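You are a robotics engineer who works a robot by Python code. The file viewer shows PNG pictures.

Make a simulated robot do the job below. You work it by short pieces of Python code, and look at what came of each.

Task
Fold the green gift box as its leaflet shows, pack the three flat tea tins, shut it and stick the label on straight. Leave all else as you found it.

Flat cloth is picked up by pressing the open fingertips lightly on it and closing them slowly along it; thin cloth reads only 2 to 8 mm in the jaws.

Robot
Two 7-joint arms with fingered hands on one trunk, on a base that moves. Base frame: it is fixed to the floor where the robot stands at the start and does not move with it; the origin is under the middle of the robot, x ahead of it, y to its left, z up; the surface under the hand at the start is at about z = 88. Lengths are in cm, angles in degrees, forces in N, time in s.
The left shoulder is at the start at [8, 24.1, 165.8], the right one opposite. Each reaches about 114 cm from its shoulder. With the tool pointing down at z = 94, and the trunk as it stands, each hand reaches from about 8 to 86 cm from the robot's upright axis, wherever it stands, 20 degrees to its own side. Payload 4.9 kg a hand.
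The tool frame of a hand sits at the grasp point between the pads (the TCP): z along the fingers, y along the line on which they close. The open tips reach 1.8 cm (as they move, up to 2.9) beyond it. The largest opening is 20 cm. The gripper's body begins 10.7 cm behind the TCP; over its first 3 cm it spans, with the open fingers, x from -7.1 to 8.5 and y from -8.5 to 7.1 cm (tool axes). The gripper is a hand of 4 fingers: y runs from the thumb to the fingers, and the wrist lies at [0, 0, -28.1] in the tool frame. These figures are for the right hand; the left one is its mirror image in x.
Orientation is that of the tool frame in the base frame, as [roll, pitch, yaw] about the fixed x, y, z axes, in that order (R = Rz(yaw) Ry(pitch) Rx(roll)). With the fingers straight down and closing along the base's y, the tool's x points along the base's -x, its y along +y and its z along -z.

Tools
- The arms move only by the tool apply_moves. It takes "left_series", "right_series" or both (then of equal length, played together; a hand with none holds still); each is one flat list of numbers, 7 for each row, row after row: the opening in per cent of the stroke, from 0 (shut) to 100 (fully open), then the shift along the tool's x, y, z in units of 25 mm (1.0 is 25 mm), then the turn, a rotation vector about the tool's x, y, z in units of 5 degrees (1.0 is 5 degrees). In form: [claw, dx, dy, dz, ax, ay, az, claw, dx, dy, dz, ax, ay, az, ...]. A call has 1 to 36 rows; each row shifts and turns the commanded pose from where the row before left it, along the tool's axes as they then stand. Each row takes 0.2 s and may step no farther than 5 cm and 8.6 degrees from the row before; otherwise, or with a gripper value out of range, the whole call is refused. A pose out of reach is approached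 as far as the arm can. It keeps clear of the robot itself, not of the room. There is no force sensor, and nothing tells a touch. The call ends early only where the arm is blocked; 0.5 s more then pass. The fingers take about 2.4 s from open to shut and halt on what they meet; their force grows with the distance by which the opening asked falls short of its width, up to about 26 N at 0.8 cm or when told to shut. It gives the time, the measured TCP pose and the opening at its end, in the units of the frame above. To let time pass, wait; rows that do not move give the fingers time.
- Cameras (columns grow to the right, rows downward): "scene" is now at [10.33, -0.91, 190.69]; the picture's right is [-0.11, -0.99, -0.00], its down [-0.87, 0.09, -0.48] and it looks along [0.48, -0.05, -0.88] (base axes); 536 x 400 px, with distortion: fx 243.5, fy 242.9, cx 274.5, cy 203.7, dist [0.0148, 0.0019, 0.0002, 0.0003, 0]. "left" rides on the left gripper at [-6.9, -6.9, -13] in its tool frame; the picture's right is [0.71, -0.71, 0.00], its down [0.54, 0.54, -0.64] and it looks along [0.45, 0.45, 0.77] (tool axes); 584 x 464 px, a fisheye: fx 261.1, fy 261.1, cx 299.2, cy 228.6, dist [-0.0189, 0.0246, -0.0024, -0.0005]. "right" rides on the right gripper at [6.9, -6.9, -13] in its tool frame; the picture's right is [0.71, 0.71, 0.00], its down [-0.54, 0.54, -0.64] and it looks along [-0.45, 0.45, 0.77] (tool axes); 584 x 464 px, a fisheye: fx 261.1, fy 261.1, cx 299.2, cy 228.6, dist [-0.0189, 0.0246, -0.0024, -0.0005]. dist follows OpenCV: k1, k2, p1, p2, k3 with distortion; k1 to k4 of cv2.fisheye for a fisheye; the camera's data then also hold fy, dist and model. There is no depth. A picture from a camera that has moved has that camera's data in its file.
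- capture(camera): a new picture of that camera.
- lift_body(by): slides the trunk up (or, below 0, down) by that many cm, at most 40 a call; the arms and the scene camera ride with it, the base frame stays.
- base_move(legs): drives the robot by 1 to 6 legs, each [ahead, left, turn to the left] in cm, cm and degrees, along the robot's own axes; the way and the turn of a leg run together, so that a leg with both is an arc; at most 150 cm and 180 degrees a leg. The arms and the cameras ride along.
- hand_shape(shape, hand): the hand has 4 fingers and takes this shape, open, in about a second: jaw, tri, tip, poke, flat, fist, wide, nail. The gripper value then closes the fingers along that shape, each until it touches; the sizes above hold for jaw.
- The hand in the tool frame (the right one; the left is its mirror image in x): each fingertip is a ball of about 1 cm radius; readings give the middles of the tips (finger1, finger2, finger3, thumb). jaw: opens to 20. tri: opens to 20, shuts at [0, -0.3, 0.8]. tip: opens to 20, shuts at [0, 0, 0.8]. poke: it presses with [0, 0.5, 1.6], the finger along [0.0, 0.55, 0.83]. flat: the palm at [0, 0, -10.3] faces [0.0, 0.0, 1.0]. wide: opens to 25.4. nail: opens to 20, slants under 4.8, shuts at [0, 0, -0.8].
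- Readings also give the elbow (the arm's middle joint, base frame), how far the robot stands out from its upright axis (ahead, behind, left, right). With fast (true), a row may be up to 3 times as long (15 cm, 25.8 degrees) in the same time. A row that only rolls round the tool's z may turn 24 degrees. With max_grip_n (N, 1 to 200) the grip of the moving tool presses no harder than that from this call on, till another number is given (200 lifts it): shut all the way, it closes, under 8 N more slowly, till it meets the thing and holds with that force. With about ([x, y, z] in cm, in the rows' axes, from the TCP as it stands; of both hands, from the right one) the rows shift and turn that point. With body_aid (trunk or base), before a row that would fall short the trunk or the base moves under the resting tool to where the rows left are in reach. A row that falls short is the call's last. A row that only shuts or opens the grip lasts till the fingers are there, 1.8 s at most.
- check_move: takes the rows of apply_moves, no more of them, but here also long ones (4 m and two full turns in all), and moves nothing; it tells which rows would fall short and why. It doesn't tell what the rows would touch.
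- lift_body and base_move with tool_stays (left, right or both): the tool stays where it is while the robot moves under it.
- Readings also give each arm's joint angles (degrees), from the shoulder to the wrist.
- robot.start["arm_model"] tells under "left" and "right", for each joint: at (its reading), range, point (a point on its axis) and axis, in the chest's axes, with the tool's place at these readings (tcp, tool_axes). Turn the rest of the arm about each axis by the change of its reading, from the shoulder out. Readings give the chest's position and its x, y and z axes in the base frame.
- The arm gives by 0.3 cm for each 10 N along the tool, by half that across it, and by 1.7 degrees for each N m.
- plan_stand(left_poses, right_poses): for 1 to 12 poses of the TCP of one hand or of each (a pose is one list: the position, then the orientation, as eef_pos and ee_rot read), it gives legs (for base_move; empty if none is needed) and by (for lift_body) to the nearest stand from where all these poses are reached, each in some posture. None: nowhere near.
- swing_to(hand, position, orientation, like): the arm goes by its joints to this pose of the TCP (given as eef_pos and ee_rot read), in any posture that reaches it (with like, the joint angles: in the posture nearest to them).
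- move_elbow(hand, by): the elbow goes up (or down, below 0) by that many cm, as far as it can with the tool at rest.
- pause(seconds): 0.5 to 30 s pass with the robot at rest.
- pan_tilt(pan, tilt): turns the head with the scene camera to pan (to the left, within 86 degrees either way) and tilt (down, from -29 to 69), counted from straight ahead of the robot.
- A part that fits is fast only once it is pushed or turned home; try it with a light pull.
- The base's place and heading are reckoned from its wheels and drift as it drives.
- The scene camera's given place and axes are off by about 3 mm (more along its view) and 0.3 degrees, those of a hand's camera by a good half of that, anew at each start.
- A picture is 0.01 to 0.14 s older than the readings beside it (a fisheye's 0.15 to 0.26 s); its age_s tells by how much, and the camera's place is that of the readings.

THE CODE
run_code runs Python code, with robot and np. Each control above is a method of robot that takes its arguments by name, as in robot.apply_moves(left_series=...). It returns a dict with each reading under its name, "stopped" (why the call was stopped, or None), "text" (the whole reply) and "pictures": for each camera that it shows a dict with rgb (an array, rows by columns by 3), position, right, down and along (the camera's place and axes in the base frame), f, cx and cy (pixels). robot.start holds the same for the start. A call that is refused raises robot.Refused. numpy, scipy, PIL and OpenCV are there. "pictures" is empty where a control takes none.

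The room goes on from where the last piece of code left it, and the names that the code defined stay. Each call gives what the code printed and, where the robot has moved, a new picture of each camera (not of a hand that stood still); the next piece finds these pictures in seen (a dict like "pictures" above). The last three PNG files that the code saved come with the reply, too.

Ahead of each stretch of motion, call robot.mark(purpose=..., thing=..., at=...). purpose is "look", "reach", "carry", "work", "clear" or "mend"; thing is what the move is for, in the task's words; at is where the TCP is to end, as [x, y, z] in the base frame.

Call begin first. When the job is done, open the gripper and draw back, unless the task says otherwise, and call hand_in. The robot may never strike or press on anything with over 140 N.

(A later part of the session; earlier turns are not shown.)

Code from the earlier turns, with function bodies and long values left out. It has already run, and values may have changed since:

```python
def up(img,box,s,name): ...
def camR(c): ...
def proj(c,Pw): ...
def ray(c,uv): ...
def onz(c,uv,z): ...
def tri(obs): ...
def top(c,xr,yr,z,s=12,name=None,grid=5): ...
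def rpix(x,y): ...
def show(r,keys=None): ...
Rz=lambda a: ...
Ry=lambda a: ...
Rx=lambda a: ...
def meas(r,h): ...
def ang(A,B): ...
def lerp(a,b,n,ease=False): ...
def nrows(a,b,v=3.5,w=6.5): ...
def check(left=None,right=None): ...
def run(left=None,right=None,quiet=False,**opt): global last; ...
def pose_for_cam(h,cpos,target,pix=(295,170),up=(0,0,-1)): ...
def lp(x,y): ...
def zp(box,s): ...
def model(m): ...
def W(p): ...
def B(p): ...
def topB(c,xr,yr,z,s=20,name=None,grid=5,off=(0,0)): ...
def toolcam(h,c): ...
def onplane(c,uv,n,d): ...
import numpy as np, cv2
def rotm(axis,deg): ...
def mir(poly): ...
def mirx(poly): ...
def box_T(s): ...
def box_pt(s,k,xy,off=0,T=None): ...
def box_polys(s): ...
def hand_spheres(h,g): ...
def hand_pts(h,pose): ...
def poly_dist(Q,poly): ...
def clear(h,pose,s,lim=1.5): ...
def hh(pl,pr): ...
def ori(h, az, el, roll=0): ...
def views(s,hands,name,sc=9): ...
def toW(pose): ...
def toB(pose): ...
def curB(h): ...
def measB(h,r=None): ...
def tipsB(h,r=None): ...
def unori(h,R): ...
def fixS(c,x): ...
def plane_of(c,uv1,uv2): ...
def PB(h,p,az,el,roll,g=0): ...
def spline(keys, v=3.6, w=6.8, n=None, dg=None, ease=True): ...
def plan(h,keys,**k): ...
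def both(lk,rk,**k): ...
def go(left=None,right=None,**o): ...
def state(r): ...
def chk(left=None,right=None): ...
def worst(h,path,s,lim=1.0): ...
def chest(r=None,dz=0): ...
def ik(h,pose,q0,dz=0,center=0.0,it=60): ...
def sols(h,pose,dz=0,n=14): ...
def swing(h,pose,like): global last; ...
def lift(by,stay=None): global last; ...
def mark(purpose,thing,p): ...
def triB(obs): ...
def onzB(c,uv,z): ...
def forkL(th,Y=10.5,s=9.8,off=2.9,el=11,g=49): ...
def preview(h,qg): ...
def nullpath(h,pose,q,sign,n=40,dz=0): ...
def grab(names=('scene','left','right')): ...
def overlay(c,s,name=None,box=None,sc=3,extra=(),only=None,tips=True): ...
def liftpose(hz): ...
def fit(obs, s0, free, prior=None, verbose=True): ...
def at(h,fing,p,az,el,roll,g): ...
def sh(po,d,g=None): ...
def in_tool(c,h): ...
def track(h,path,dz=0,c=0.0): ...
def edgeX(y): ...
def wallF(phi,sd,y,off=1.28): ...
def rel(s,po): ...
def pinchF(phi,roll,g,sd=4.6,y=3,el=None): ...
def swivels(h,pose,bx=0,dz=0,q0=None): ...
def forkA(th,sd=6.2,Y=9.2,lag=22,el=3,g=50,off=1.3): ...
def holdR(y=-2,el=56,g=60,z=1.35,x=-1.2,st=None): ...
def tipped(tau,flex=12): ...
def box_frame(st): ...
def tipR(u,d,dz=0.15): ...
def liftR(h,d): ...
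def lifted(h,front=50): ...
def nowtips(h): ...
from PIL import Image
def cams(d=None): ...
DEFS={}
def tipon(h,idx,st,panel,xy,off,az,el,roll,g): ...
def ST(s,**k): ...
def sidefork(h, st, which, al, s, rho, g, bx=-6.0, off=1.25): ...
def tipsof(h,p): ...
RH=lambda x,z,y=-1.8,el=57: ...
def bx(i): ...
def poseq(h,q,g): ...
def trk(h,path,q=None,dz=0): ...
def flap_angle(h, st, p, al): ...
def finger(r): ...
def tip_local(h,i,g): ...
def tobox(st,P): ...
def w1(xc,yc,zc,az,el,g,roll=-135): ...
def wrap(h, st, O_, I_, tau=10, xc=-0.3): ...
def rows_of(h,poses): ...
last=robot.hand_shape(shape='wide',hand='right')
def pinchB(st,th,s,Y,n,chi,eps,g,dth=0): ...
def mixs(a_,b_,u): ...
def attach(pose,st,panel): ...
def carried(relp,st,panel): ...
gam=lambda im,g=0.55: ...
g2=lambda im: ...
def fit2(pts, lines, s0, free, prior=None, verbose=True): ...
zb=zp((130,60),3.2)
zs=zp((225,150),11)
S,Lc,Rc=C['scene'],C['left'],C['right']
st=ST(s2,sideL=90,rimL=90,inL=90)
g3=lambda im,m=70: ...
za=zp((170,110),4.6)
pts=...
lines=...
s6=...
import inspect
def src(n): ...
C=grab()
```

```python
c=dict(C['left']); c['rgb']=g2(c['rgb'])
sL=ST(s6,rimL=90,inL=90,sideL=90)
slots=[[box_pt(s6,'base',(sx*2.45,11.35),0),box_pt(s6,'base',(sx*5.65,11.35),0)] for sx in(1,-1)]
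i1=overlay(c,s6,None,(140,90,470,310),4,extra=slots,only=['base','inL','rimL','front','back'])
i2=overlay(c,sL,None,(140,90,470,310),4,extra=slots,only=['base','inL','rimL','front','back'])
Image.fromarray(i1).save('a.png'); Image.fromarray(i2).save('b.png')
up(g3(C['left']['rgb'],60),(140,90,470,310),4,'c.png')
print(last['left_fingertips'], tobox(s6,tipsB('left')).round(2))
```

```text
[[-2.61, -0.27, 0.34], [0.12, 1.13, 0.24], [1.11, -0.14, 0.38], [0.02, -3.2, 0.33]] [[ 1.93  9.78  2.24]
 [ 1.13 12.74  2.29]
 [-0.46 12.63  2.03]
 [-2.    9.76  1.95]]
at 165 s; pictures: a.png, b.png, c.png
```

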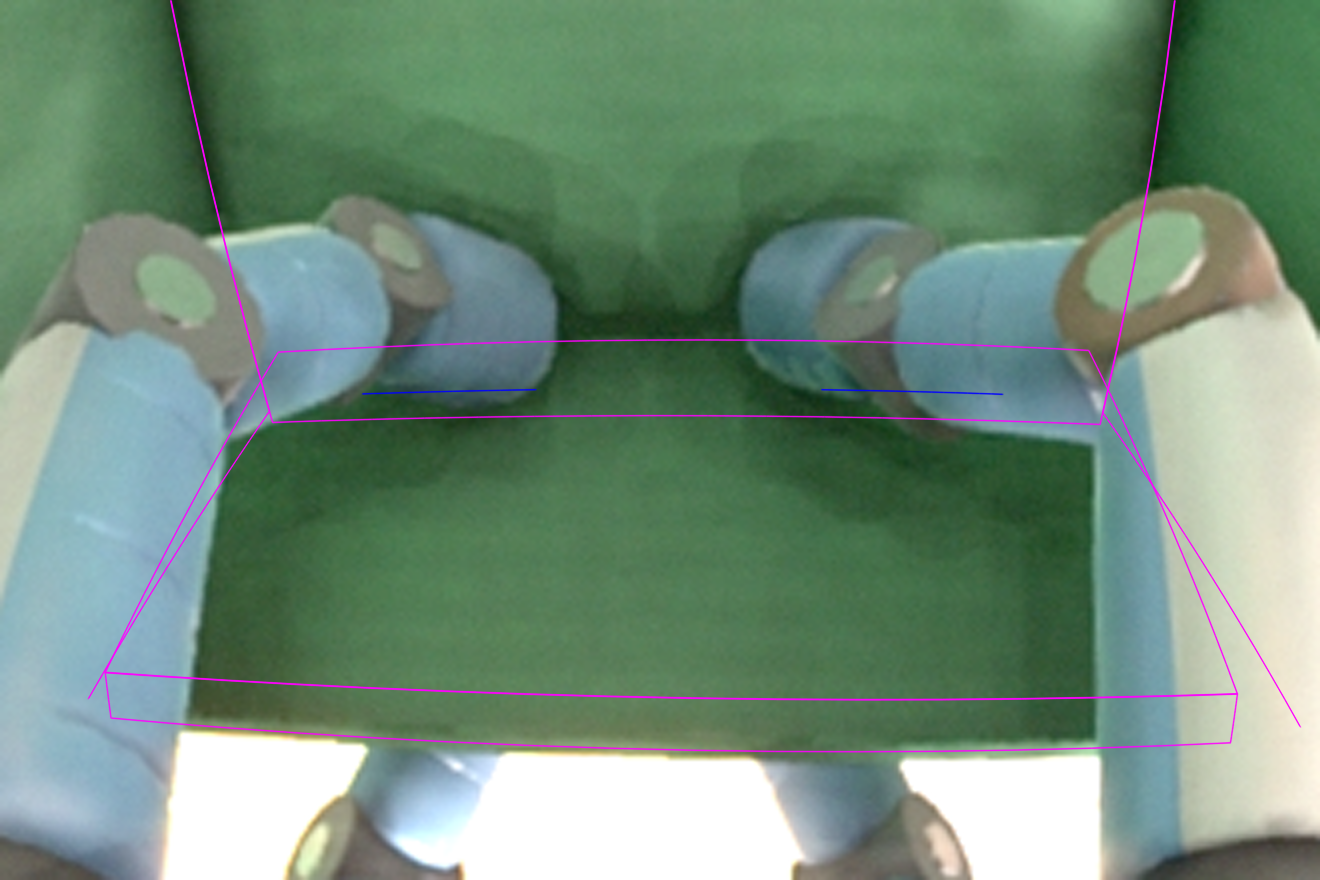

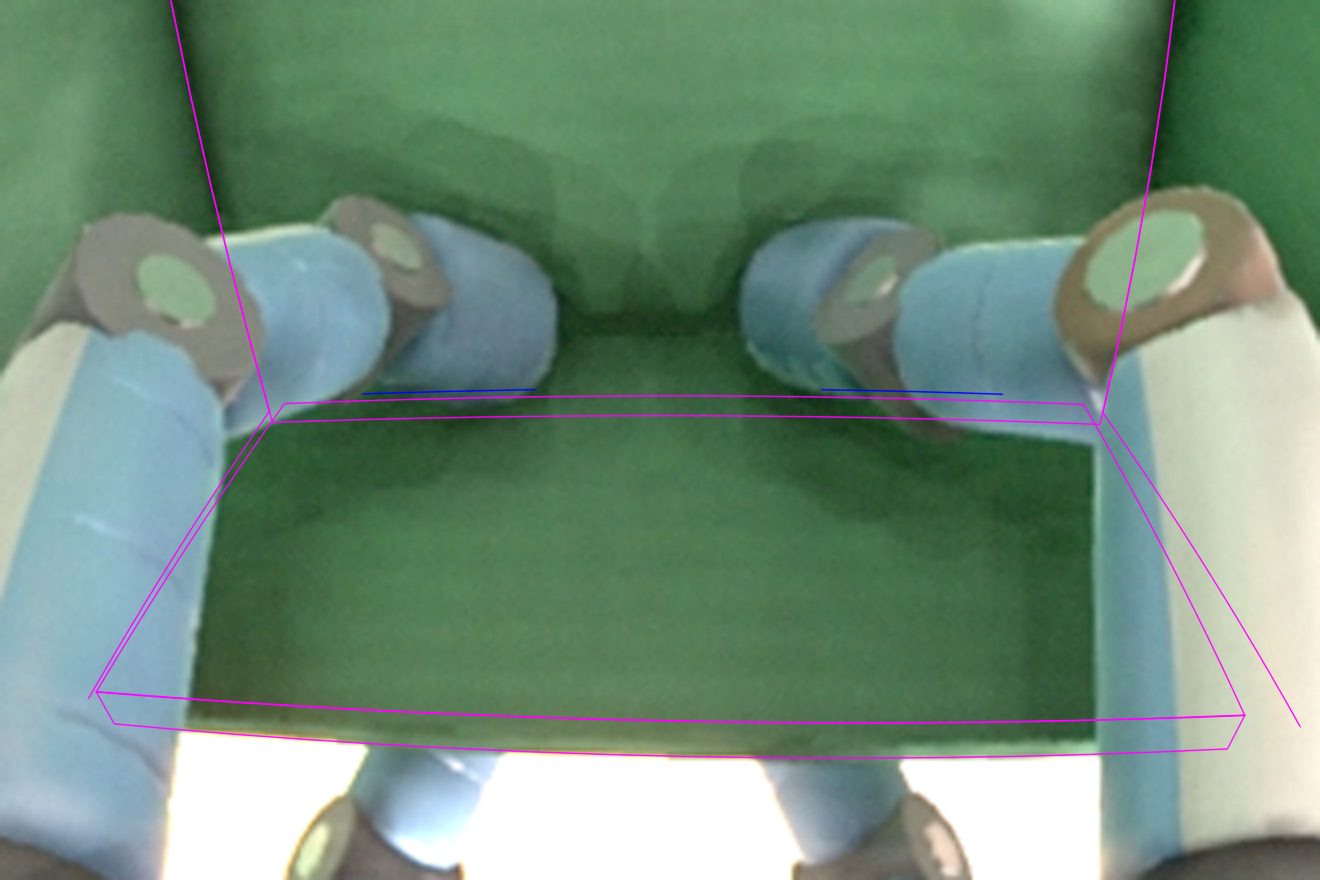

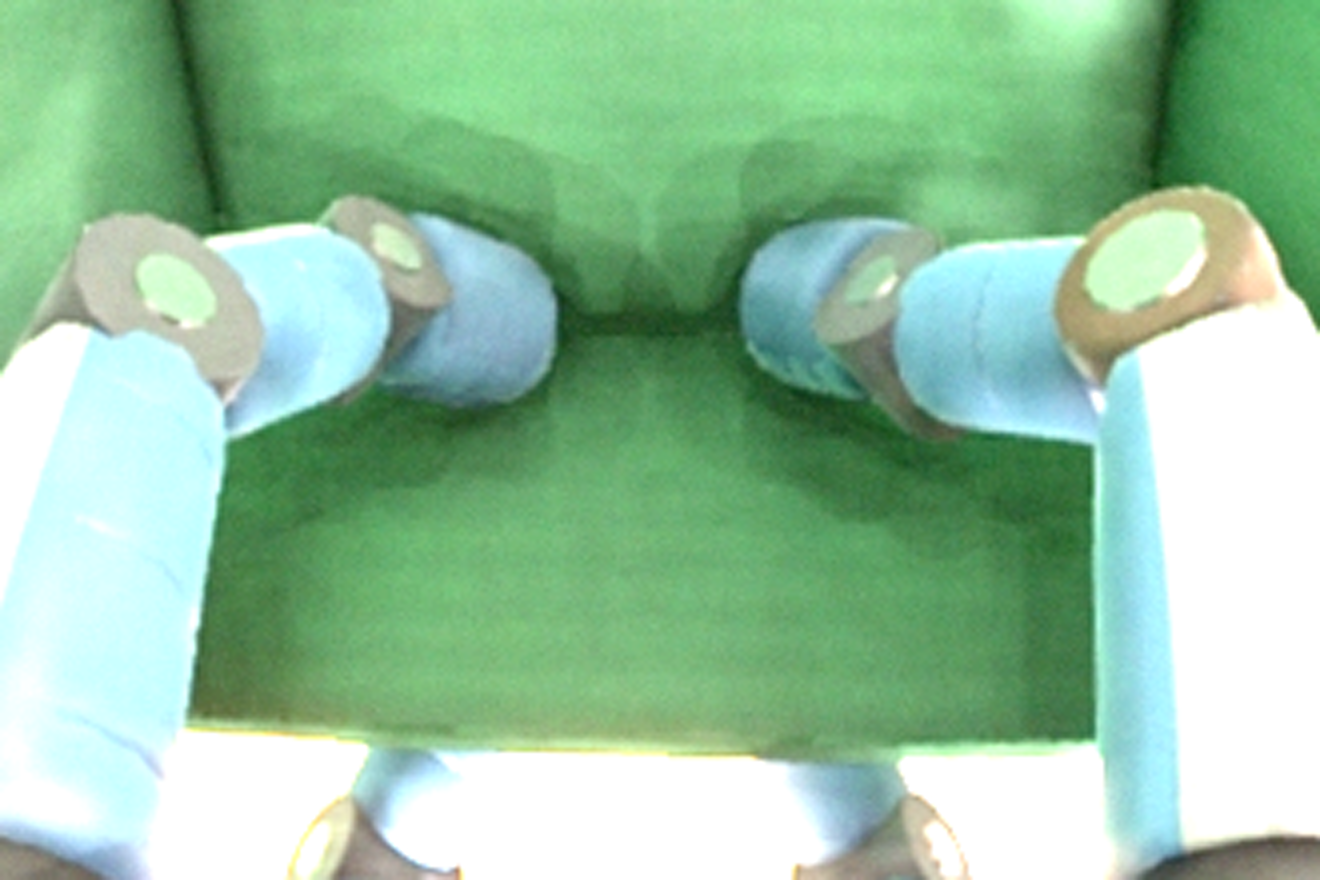

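```python
c=dict(C['left']); c['rgb']=g3(c['rgb'],70)
box=(200,110,400,230); sc=6
im=overlay(c,None,None,box,sc)
for T,col in((tipsB('left'),(255,0,0)),(nowtips('left'),(0,0,255))):
    for t in T:
        uv=(proj(c,W(t))-box[:2]+.5)*sc-.5; d=np.linalg.norm(W(t)-c['position'])
        cv2.circle(im,tuple(int(round(v)) for v in uv),int(261*1.0/d*sc),col,1,cv2.LINE_AA); cv2.drawMarker(im,tuple(int(round(v)) for v in uv),col,0,9,1)
Image.fromarray(im).save('a.png')
print(tobox(s6,B(c['position'])), c.get('age_s'))
print(robot.check_move(left_series=[0,0,0,0,0,0,0])['text'])
for z in(0.2,0.5,0.8): print(z,tobox(s6,onzB(c,(140+650/4,90+335/4),z)).round(2))
```

```text
[-0.92248864  2.11941867 15.47      ] 0.206
every row is in reach
left fingertips at the last pose, as now bent (base frame): [[62.6, 2.9, 90.5], [61.2, 5.3, 90.4], [59.9, 4.9, 90.3], [59.1, 1.9, 90.2]]
0.2 [ 0.4  10.35  0.2 ]
0.5 [ 0.37 10.18  0.5 ]
0.8 [ 0.35 10.02  0.8 ]
at 165 s; pictures: scene, a.png
```

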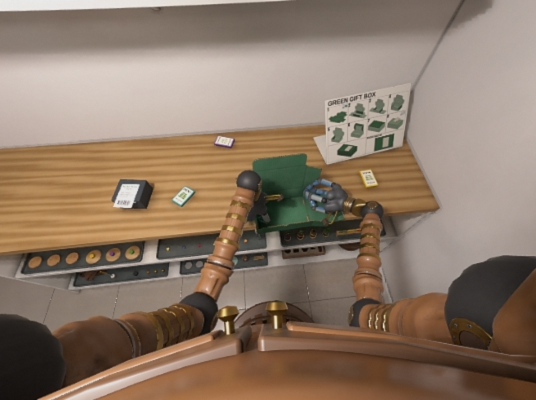

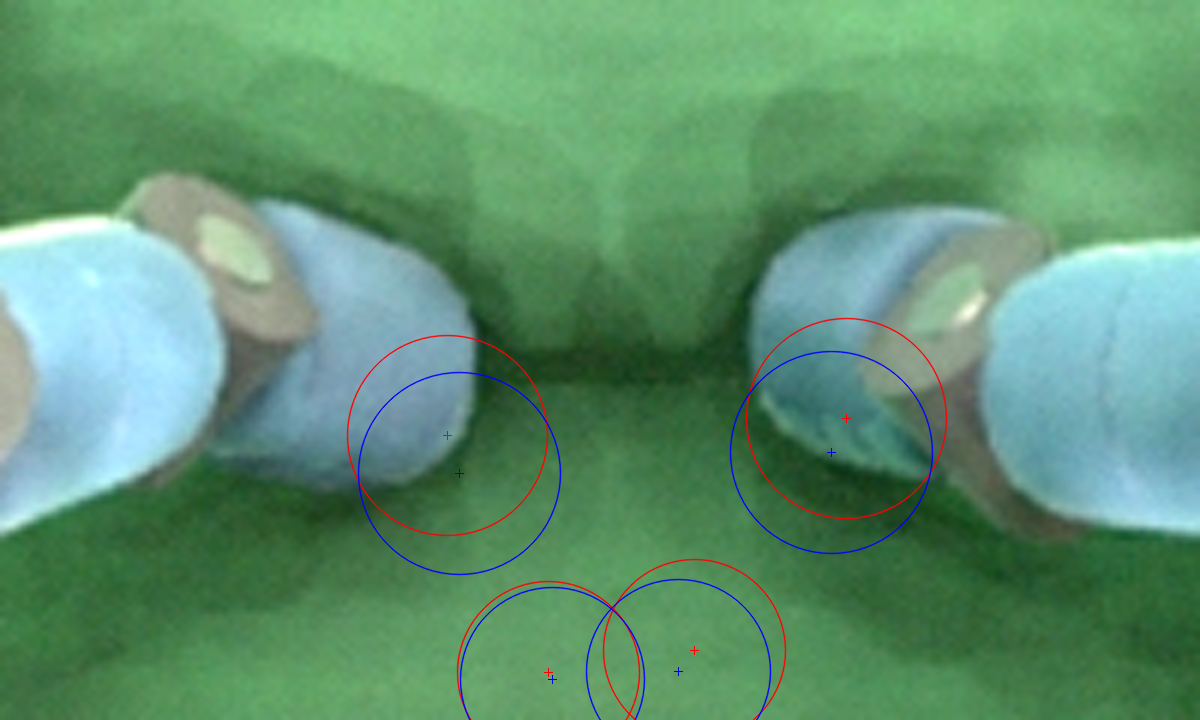

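```python
ims=[robot.capture(camera='left')['pictures']['left']['rgb'].astype(float) for i in range(8)]
Lavg=np.mean(ims,0)
up(g3(Lavg,60),(180,235,420,295),6,'a.png')
print(np.round(Lavg[255:284,280:320].mean(1),1))
print(np.round(Lavg[160:182,295:310].mean(1),1))
ims=[robot.capture(camera='right')['pictures']['right']['rgb'].astype(float) for i in range(6)]
Ravg=np.mean(ims,0)
up(gam(Ravg,0.6),(270,0,520,70),5,'b.png')
ims=[robot.capture(camera='scene')['pictures']['scene']['rgb'].astype(float) for i in range(6)]
Savg=np.mean(ims,0)
up(gam(Savg,0.6),(235,180,295,245),14,'c.png')
```

```text
[[ 21.8  37.1  21.8]
 [ 22.   37.3  22. ]
 [ 22.4  37.7  22.3]
 [ 23.   38.2  22.8]
 [ 23.7  38.8  23.3]
 [ 24.2  39.2  23.6]
 [ 24.4  39.3  23.7]
 [ 24.5  39.1  23.6]
 [ 24.4  38.8  23.4]
 [ 24.5  38.6  23.2]
 [ 24.4  38.   22.8]
 [ 24.5  37.5  22.6]
 [ 24.6  36.9  22.2]
 [ 24.7  36.3  21.8]
 [ 25.2  36.   21.6]
 [ 25.8  35.8  21.5]
 [ 26.4  35.6  21.4]
 [ 27.1  35.7  21.3]
 [ 28.8  37.2  22.5]
 [ 31.3  39.8  24.4]
 [ 35.2  44.2  27.9]
 [ 40.1  49.   31.6]
 [ 44.2  49.9  29.9]
 [ 64.   61.7  35.8]
 [124.6 112.1  76.5]
 [191.  170.2 124.4]
 [228.  201.5 148.8]
 [234.1 203.7 147.9]
 [234.1 201.2 144.4]]
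[[10.1 22.  11.2]
 [ 9.5 21.2 10.6]
 [ 8.8 20.   9.7]
 [ 8.2 18.9  9. ]
 [ 7.8 18.2  8.6]
 [ 7.1 17.   7.8]
 [ 6.3 15.5  6.8]
 [ 5.7 14.   5.9]
 [ 4.6 12.   4.8]
 [ 4.5 11.5  4.6]
 [ 4.6 11.5  4.6]
 [ 4.4 11.5  4.5]
 [ 4.4 11.6  4.5]
 [ 4.4 12.3  4.6]
 [ 6.4 15.1  6.7]
 [ 7.2 16.7  7.8]
 [ 7.6 17.8  8.5]
 [ 8.3 18.9  9.3]
 [ 8.3 19.2  9.4]
 [ 8.9 20.   9.9]
 [ 9.  20.4 10.2]
 [ 9.4 21.1 10.7]]
at 165 s; pictures: a.png, b.png, c.png
```

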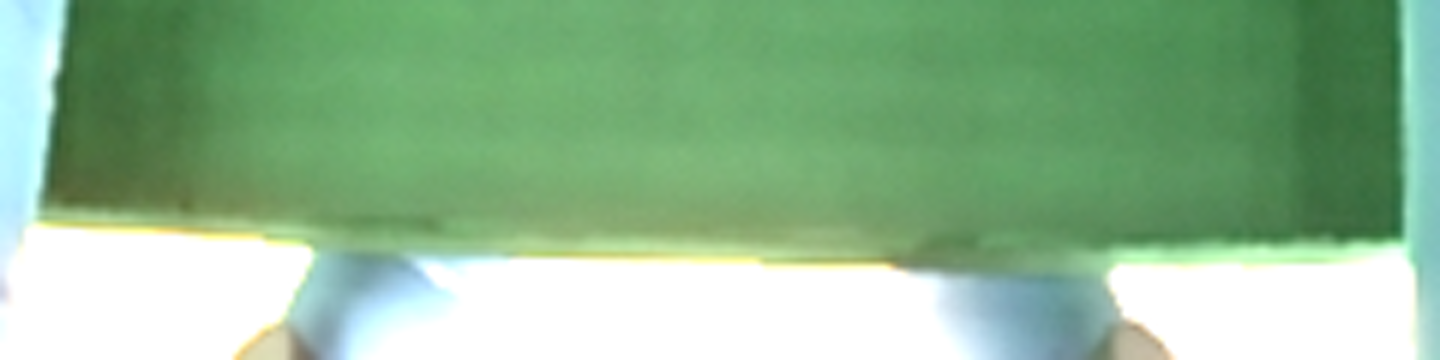

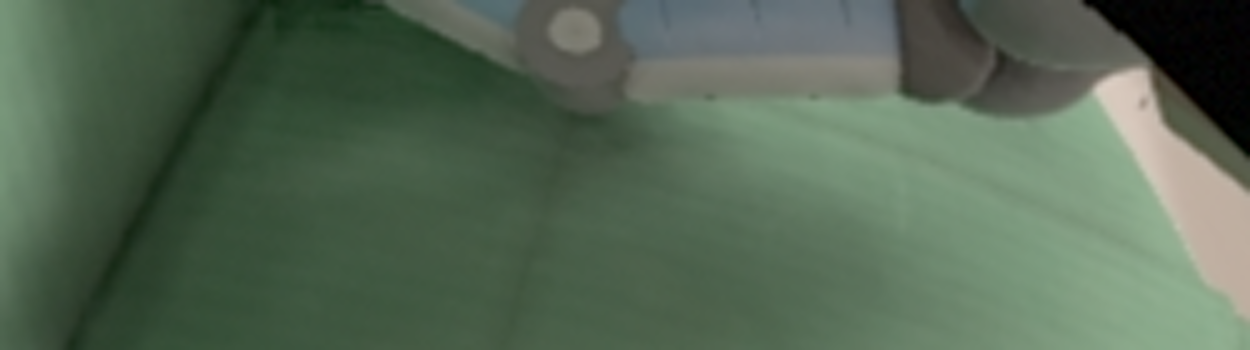

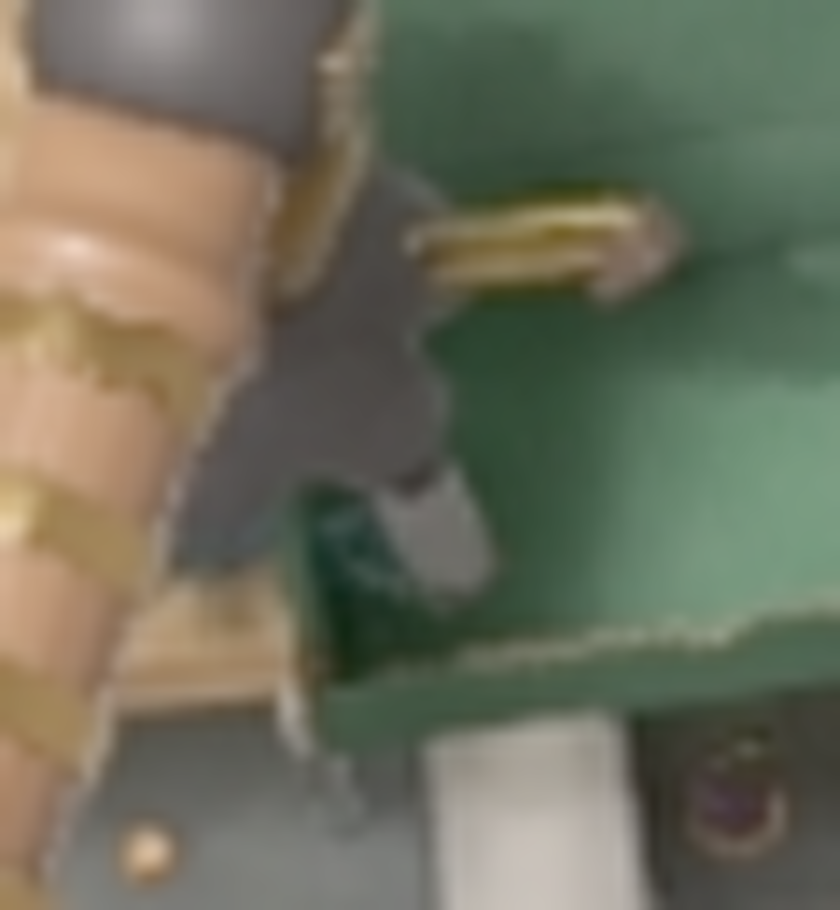

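```python
print([tip_local('left',0,g).round(2) for g in(0,16,22,40)], last['right_fingertips'])
p0=curB('left')
piv=box_pt(s6,'base',(0,11.9),0)+[0,0,2.2]
def rot_about(p,piv,ax,deg):
    R=rotm(ax,deg); return [piv+R@(p[0]-piv),R@p[1],p[2]]
axX=rotm((0,0,1),s6['yaw'])@[1,0,0]
p1=sh(rot_about(p0,piv,axX,-6),(0,0,0.8))
print(tobox(s6,tipsof('left',[p0[0],p0[1],10])).round(2)); print(tobox(s6,tipsof('left',[p1[0],p1[1],10])).round(2))
path=plan('left',[p1],n=4)+[p1]*3
chk(left=path)
mark('work','left inner wall of the green gift box',p1[0])
r=go(left=path)
C=grab(); print(last['left_fingertips'], tobox(s6,tipsB('left')).round(2))
c=dict(C['left']); c['rgb']=g2(c['rgb'])
overlay(c,s6,'a.png',(140,90,470,310),4,extra=slots,only=['base','inL','rimL','front','back']);
```

```text
[array([-1. ,  0. ,  0.8]), array([-2.6,  0. ,  0.8]), array([-3.2,  0. ,  0.8]), array([-5. ,  0. ,  0.8])] [[1.16, -0.04, -0.06], [-0.07, 1.33, 0.03], [-0.93, 0.08, -0.12], [-0.01, -1.48, 0.31]]
[[ 1.82 10.43  2.15]
 [ 1.95 13.26  2.15]
 [-0.87 13.39  1.95]
 [-1.   10.57  1.95]]
[[ 1.82 10.42  3.1 ]
 [ 1.95 13.23  2.81]
 [-0.87 13.34  2.6 ]
 [-1.   10.53  2.89]]
every row is in reach
left fingertips at the last pose, as now bent (base frame): [[62.6, 2.9, 91.4], [61.2, 5.3, 91.1], [59.9, 4.9, 91.0], [59.1, 1.9, 91.2]]
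t 166.6 stopped None chest z 160.8
left [-8.39  6.96  3.23] [-48.3  83.2  42.5] gap 4.61 err [ 0.07  0.22 -0.41] 1.0 elbow [-50.  24.  29.] q [-40.5, 7.1, 20.9, 92.3, 0.8, -92.7, 64.9]
right [ -1.92 -18.31   6.1 ] [ 47.5  19.9 -95.2] gap 3.33 err [-0.11 -0.36  0.14] 1.1 elbow [-56. -21.  28.] q [-11.5, -1.2, 35.4, 79.5, 73.6, -69.9, -55.7]
[[-2.44, -0.35, 0.37], [0.15, 0.98, 0.26], [0.93, -0.04, 0.3], [-0.05, -3.04, 0.33]] [[ 1.89 10.13  3.15]
 [ 1.14 12.94  2.95]
 [-0.13 12.82  2.82]
 [-1.69 10.07  2.92]]
at 167 s; pictures: scene, left, a.png
```

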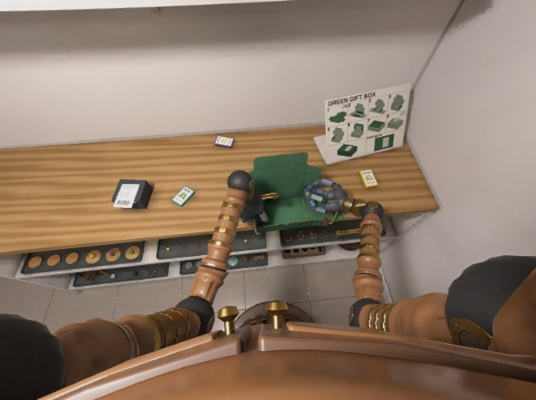

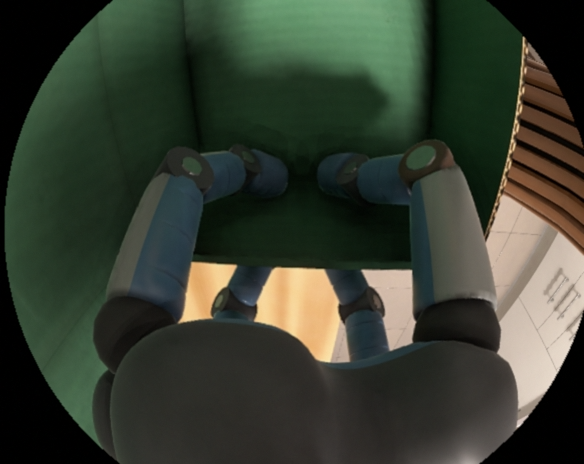

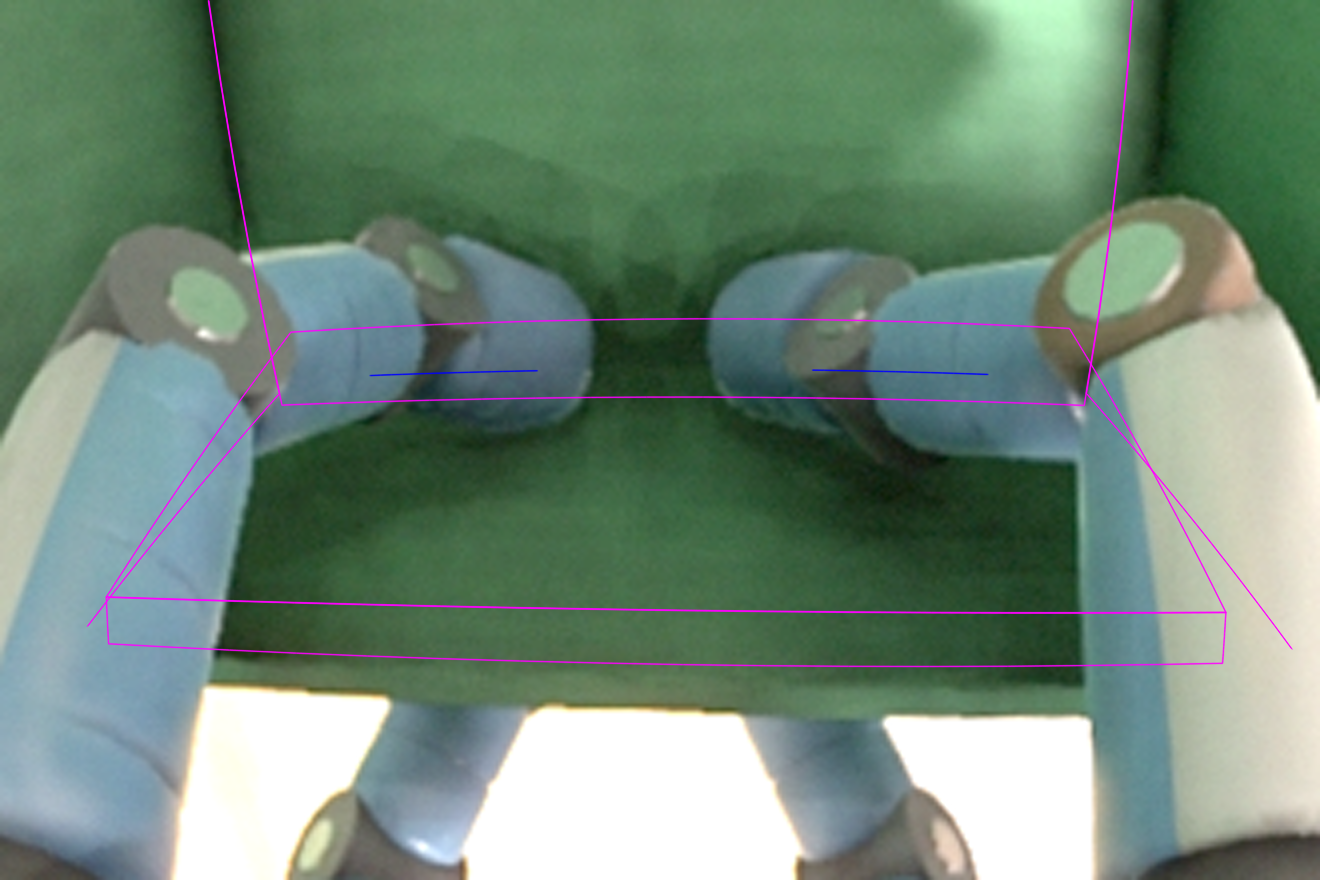

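```python
def avg(n,k=6):
    c=grab((n,))[n]; c=dict(c); c['rgb']=np.mean([c['rgb'].astype(float)]+[robot.capture(camera=n)['pictures'][n]['rgb'].astype(float) for i in range(k-1)],0); return c
cL=avg('left',8)
print(np.round(cL['rgb'][170:200,297:308].mean(1)[:,1],1))
print(np.round(cL['rgb'][252:274,285:315].mean(1)[:,1],1))
up(g3(cL['rgb'],45),(170,120,440,290),5,'a.png')
print(box_T(ST(s6,roll=2))['base'])
for z in(0.9,1.3): print(z,tobox(s6,onzB(cL,(302,186.5),z)).round(2))
for z in(8.0,8.45): print(z,tobox(s6,onzB(cL,(302,267.5),z)).round(2),tobox(s6,onzB(cL,(302,260),z)).round(2))
cR=grab(('right',))['right']
overlay(dict(cR,rgb=gam(cR['rgb'])),s6,'b.png',None,2,extra=[[box_pt(s6,'base',(sx*2.45,-11.35),0),box_pt(s6,'base',(sx*5.65,-11.35),0)] for sx in(1,-1)]);
```

```text
[18.5 17.9 17.1 15.5 13.5 11.5 10.5 10.6 11.  11.1 11.2 12.6 14.1 14.6
 14.5 14.2 14.  14.2 14.5 15.2 16.1 16.6 17.2 18.1 19.3 20.  20.2 20.6
 20.7 21.3]
[ 33.4  32.6  32.2  32.2  33.3  35.   36.3  38.4  38.8  39.3  40.3  40.7
  40.4  38.   35.3  78.  154.  192.1 202.4 201.3 199.8 199.4]
(array([[ 0.9994934 , -0.03180738,  0.00111074],
       [ 0.03182677,  0.99888454, -0.03488182],
       [ 0.        ,  0.0348995 ,  0.99939083]]), array([-8.49969175, -5.23525339,  0.2       ]))
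0.9 [ 0.37 11.38  0.9 ]
1.3 [ 0.34 11.19  1.3 ]
8.0 [-0.11 12.23  8.  ] [-0.13 11.76  8.  ]
8.45 [-0.15 11.81  8.45] [-0.18 11.36  8.45]
at 167 s; pictures: a.png, b.png
```

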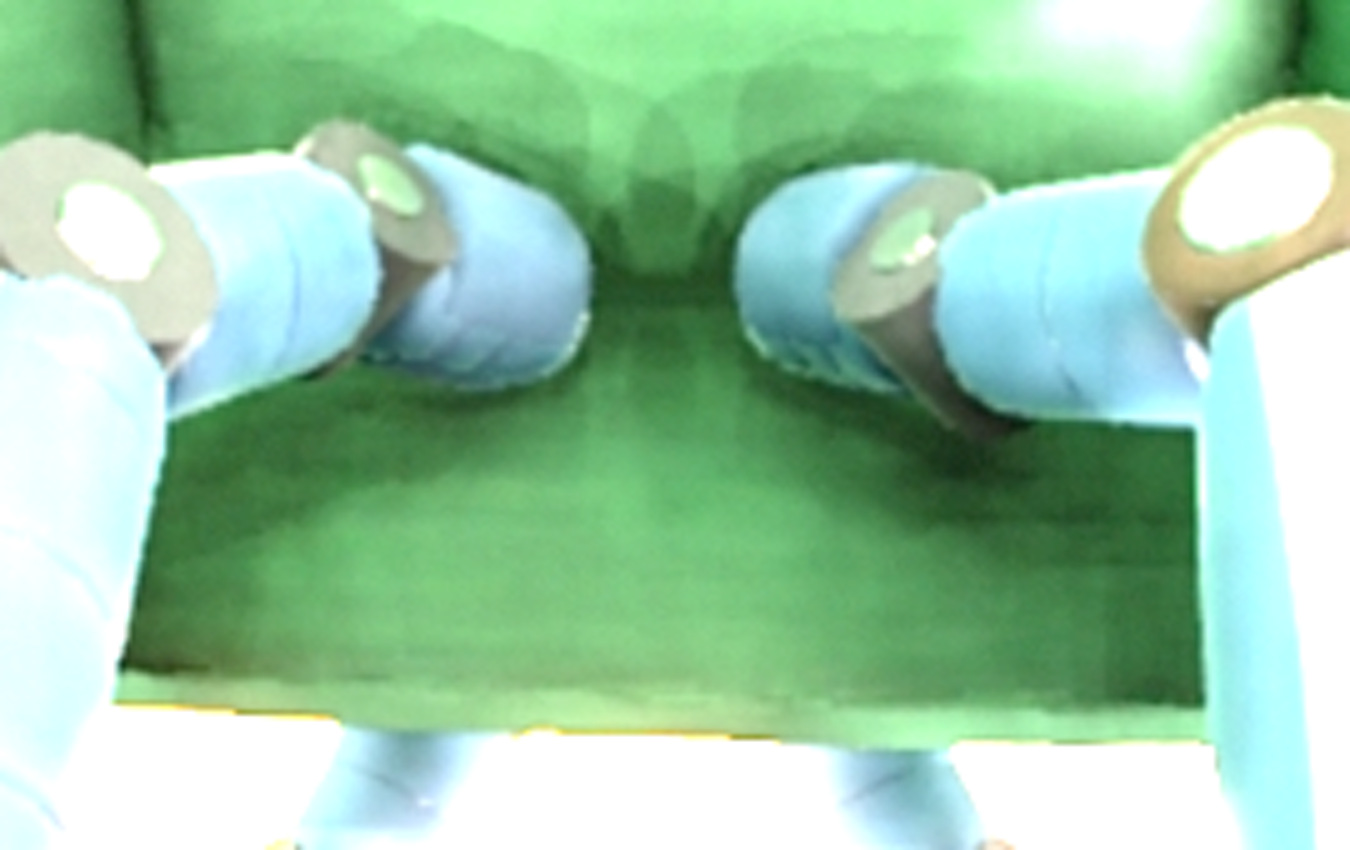

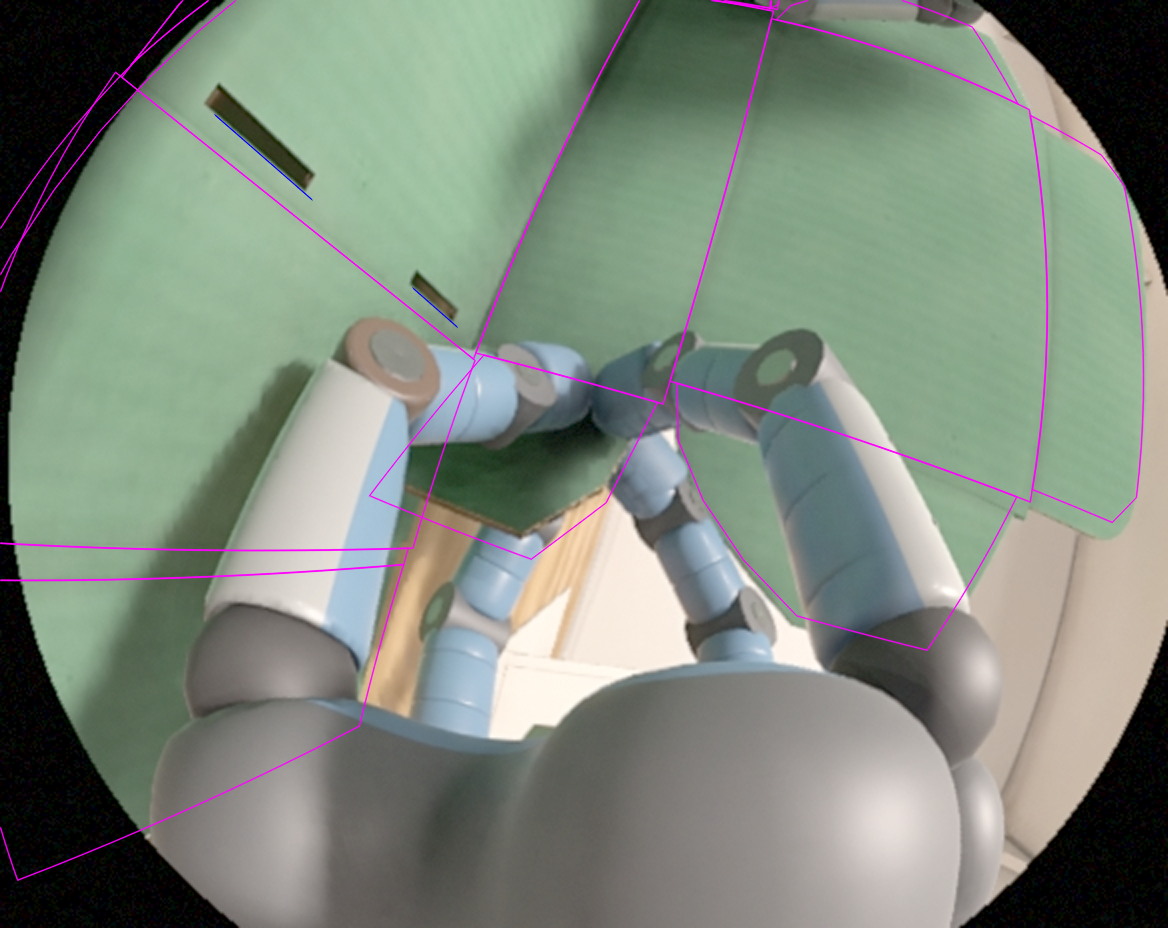

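```python
p2=sh(p0,(0,0.1,0.1))
mark('work','left inner wall of the green gift box',p2[0])
r=go(left=plan('left',[p2],n=4)+[p2]*1)
cL=avg('left',8); print(last['left_fingertips'], tobox(s6,tipsB('left')).round(2))
print(np.round(cL['rgb'][165:200,297:308].mean(1)[:,1],1))
print(np.round(cL['rgb'][258:284,285:315].mean(1)[:,1],1))
up(g3(cL['rgb'],50),(170,120,440,290),5,'a.png')
overlay(dict(cL,rgb=g2(cL['rgb'])),ST(s6,rimL=90,inL=90,sideL=90),'b.png',(140,90,470,310),4,extra=slots,only=['base','inL','rimL','front','back']);
```

```text
t 168.1 stopped None chest z 160.8
left [-8.53  6.82  2.56] [-1.2 85.9 90. ] gap 4.5 err [-0.07  0.03 -0.39] 0.2 elbow [-49.  23.  29.] q [-41.3, 8.6, 19.5, 89.8, -4.5, -93.9, 66.6]
right [ -1.88 -18.17   5.97] [ 47.4  20.1 -95.7] gap 3.2 err [-0.06 -0.22  0.01] 0.6 elbow [-56. -21.  28.] q [-11.6, -1.3, 35.2, 79.7, 73.4, -69.6, -56.0]
[[-2.38, -0.25, 0.35], [-0.04, 0.9, 0.23], [0.91, -0.11, 0.34], [-0.06, -2.96, 0.32]] [[ 1.78 10.11  2.32]
 [ 1.06 12.62  2.38]
 [-0.31 12.65  2.17]
 [-1.77 10.02  2.09]]
[18.4 18.7 18.7 18.7 18.5 18.  17.7 17.4 16.9 15.1 13.2 12.3 12.2 12.
 11.9 11.9 12.5 12.9 13.2 13.2 12.9 12.8 12.8 12.8 13.  13.6 14.5 15.4
 16.5 17.2 18.1 19.  20.1 20.9 21.7]
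[ 36.5  36.5  36.1  35.7  35.3  34.5  34.1  33.6  33.4  33.3  33.2  33.4
  34.   35.7  39.3  43.3  43.9  44.3  56.8 119.8 199.2 212.2 209.7 207.6
 206.8 206.5]
at 168 s; pictures: scene, left, a.png, b.png
```

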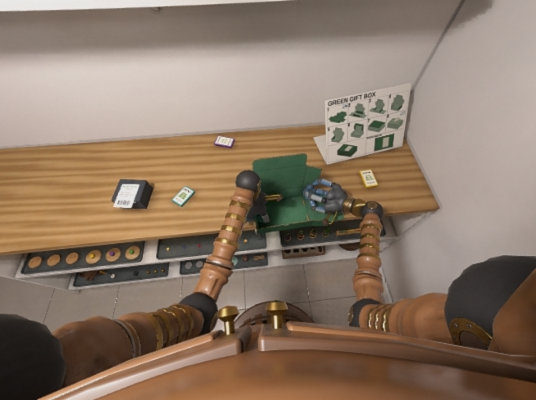

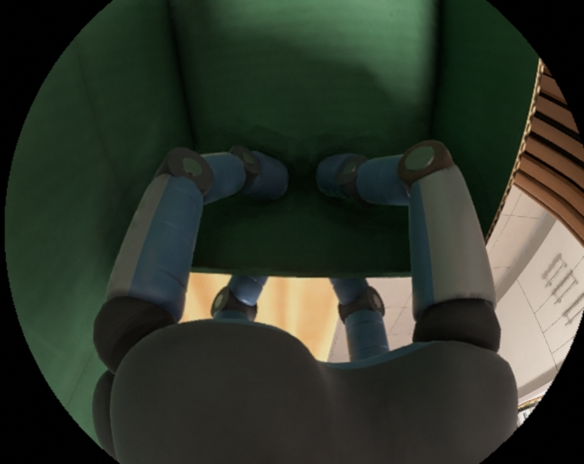

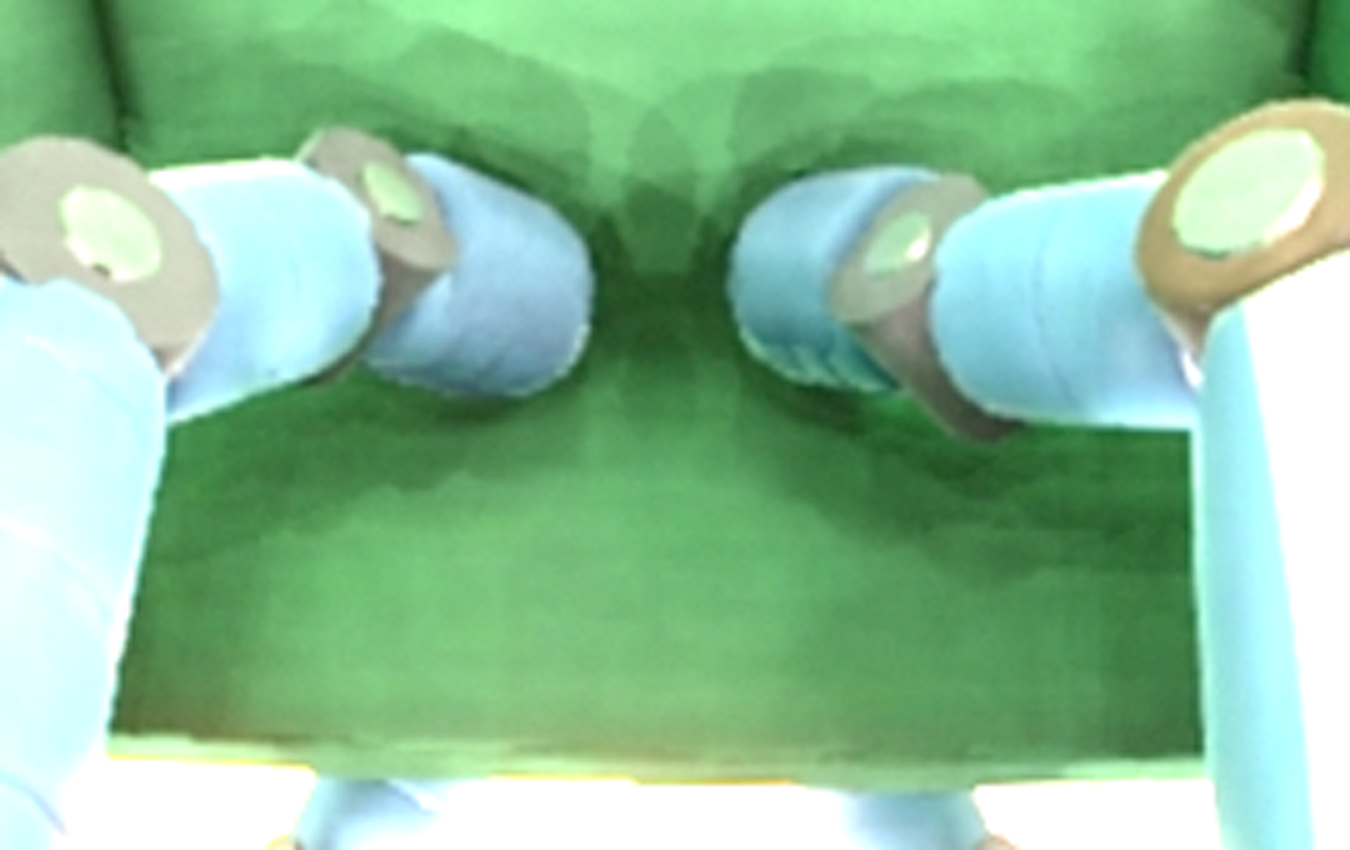

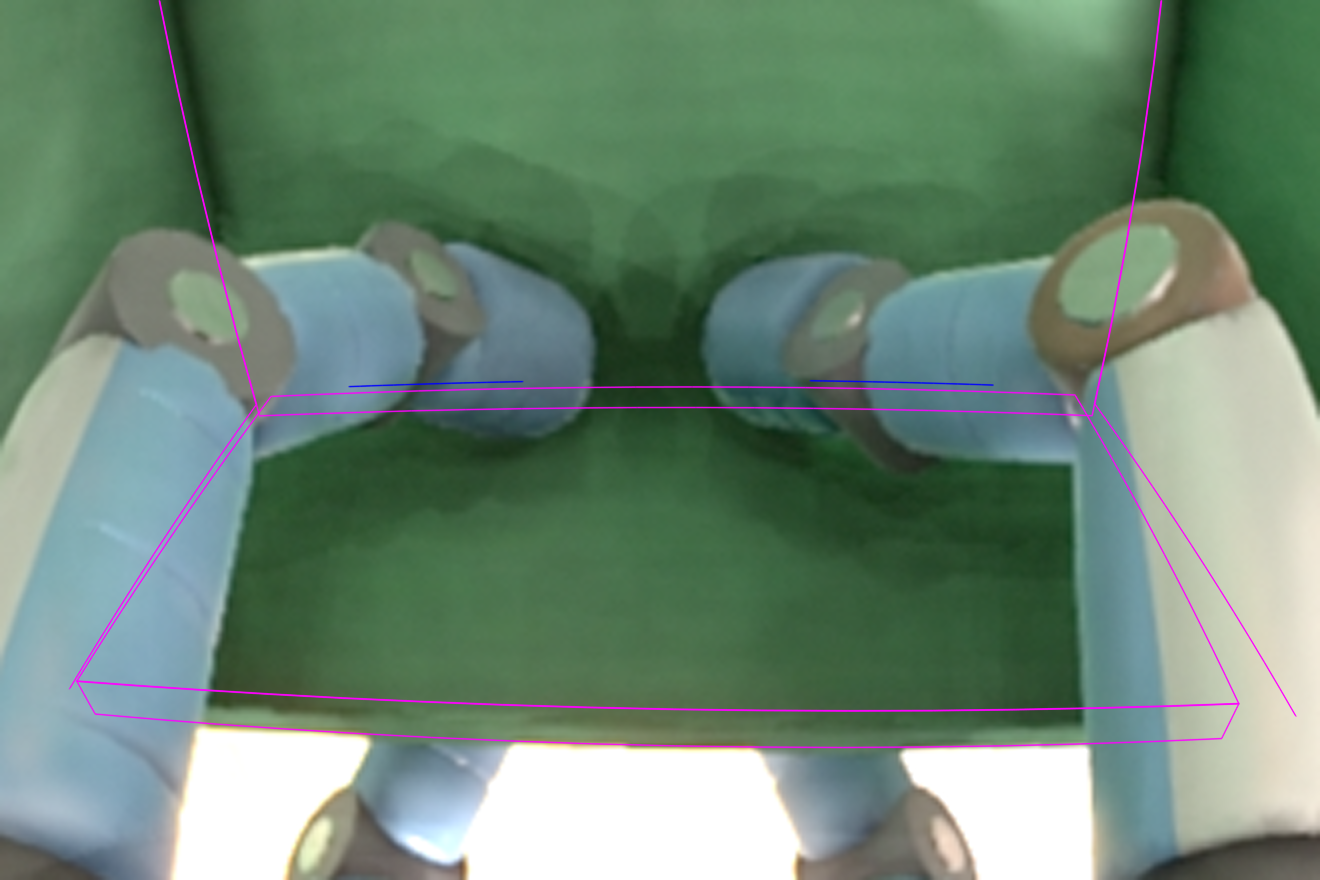

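```python
s7=ST(s6,rimL=90,inL=90,sideL=90)
for g in(25,35,45): print(g,clear('left',[p2[0],p2[1],g],s7))
p3=[p2[0]+[0,0,0.15],p2[1],36]
mark('work','left inner wall of the green gift box',p3[0])
r=go(left=[[p2[0]+[0,0,0.05],p2[1],20],[p2[0]+[0,0,0.1],p2[1],30],p3,p3,p3])
cL=avg('left',8); print(last['left_fingertips'], tobox(s6,tipsB('left')).round(2))
up(g3(cL['rgb'],60),(150,100,460,300),4,'a.png')
overlay(dict(cL,rgb=g2(cL['rgb'])),s7,'b.png',(140,90,470,310),4,extra=slots,only=['base','inL','rimL','front','back']);
```

```text
25 {'base': (0.7, 55), 'lid': (1.29, 59), 'dustL': (1.16, 59), 'earBL': (1.15, 41), 'earFL': (0.91, 55), 'sideL': (1.16, 55), 'inL': (0.51, 55), 'table': (0.98, 13)}
35 {'base': (0.65, 55), 'lid': (1.29, 59), 'dustL': (1.16, 59), 'inL': (1.18, 55), 'table': (0.93, 13)}
45 {'base': (0.6, 55), 'front': (1.08, 47), 'back': (1.12, 35), 'lid': (0.93, 33), 'dustL': (1.16, 59), 'table': (0.88, 13)}
t 171.1 stopped None chest z 160.8
left [-8.64  6.91  2.9 ] [ 1.9 86.  93. ] gap 7.29 err [-0.18  0.12 -0.2 ] 0.2 elbow [-49.  23.  29.] q [-41.3, 8.6, 19.4, 90.1, -4.5, -94.3, 66.7]
right [ -1.9  -18.12   5.97] [ 47.5  20.4 -95.9] gap 3.16 err [-0.08 -0.16  0.01] 0.2 elbow [-56. -21.  28.] q [-11.7, -1.4, 35.1, 79.8, 73.2, -69.5, -56.0]
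[[-4.59, 0.06, 0.81], [0.04, 4.55, 0.83], [4.61, -0.04, 0.85], [-0.02, -4.63, 0.81]] [[ 3.42  8.78  2.31]
 [ 3.65 15.23  2.31]
 [-2.81 15.53  1.83]
 [-3.1   9.02  1.85]]
at 171 s; pictures: scene, left, a.png, b.png
```

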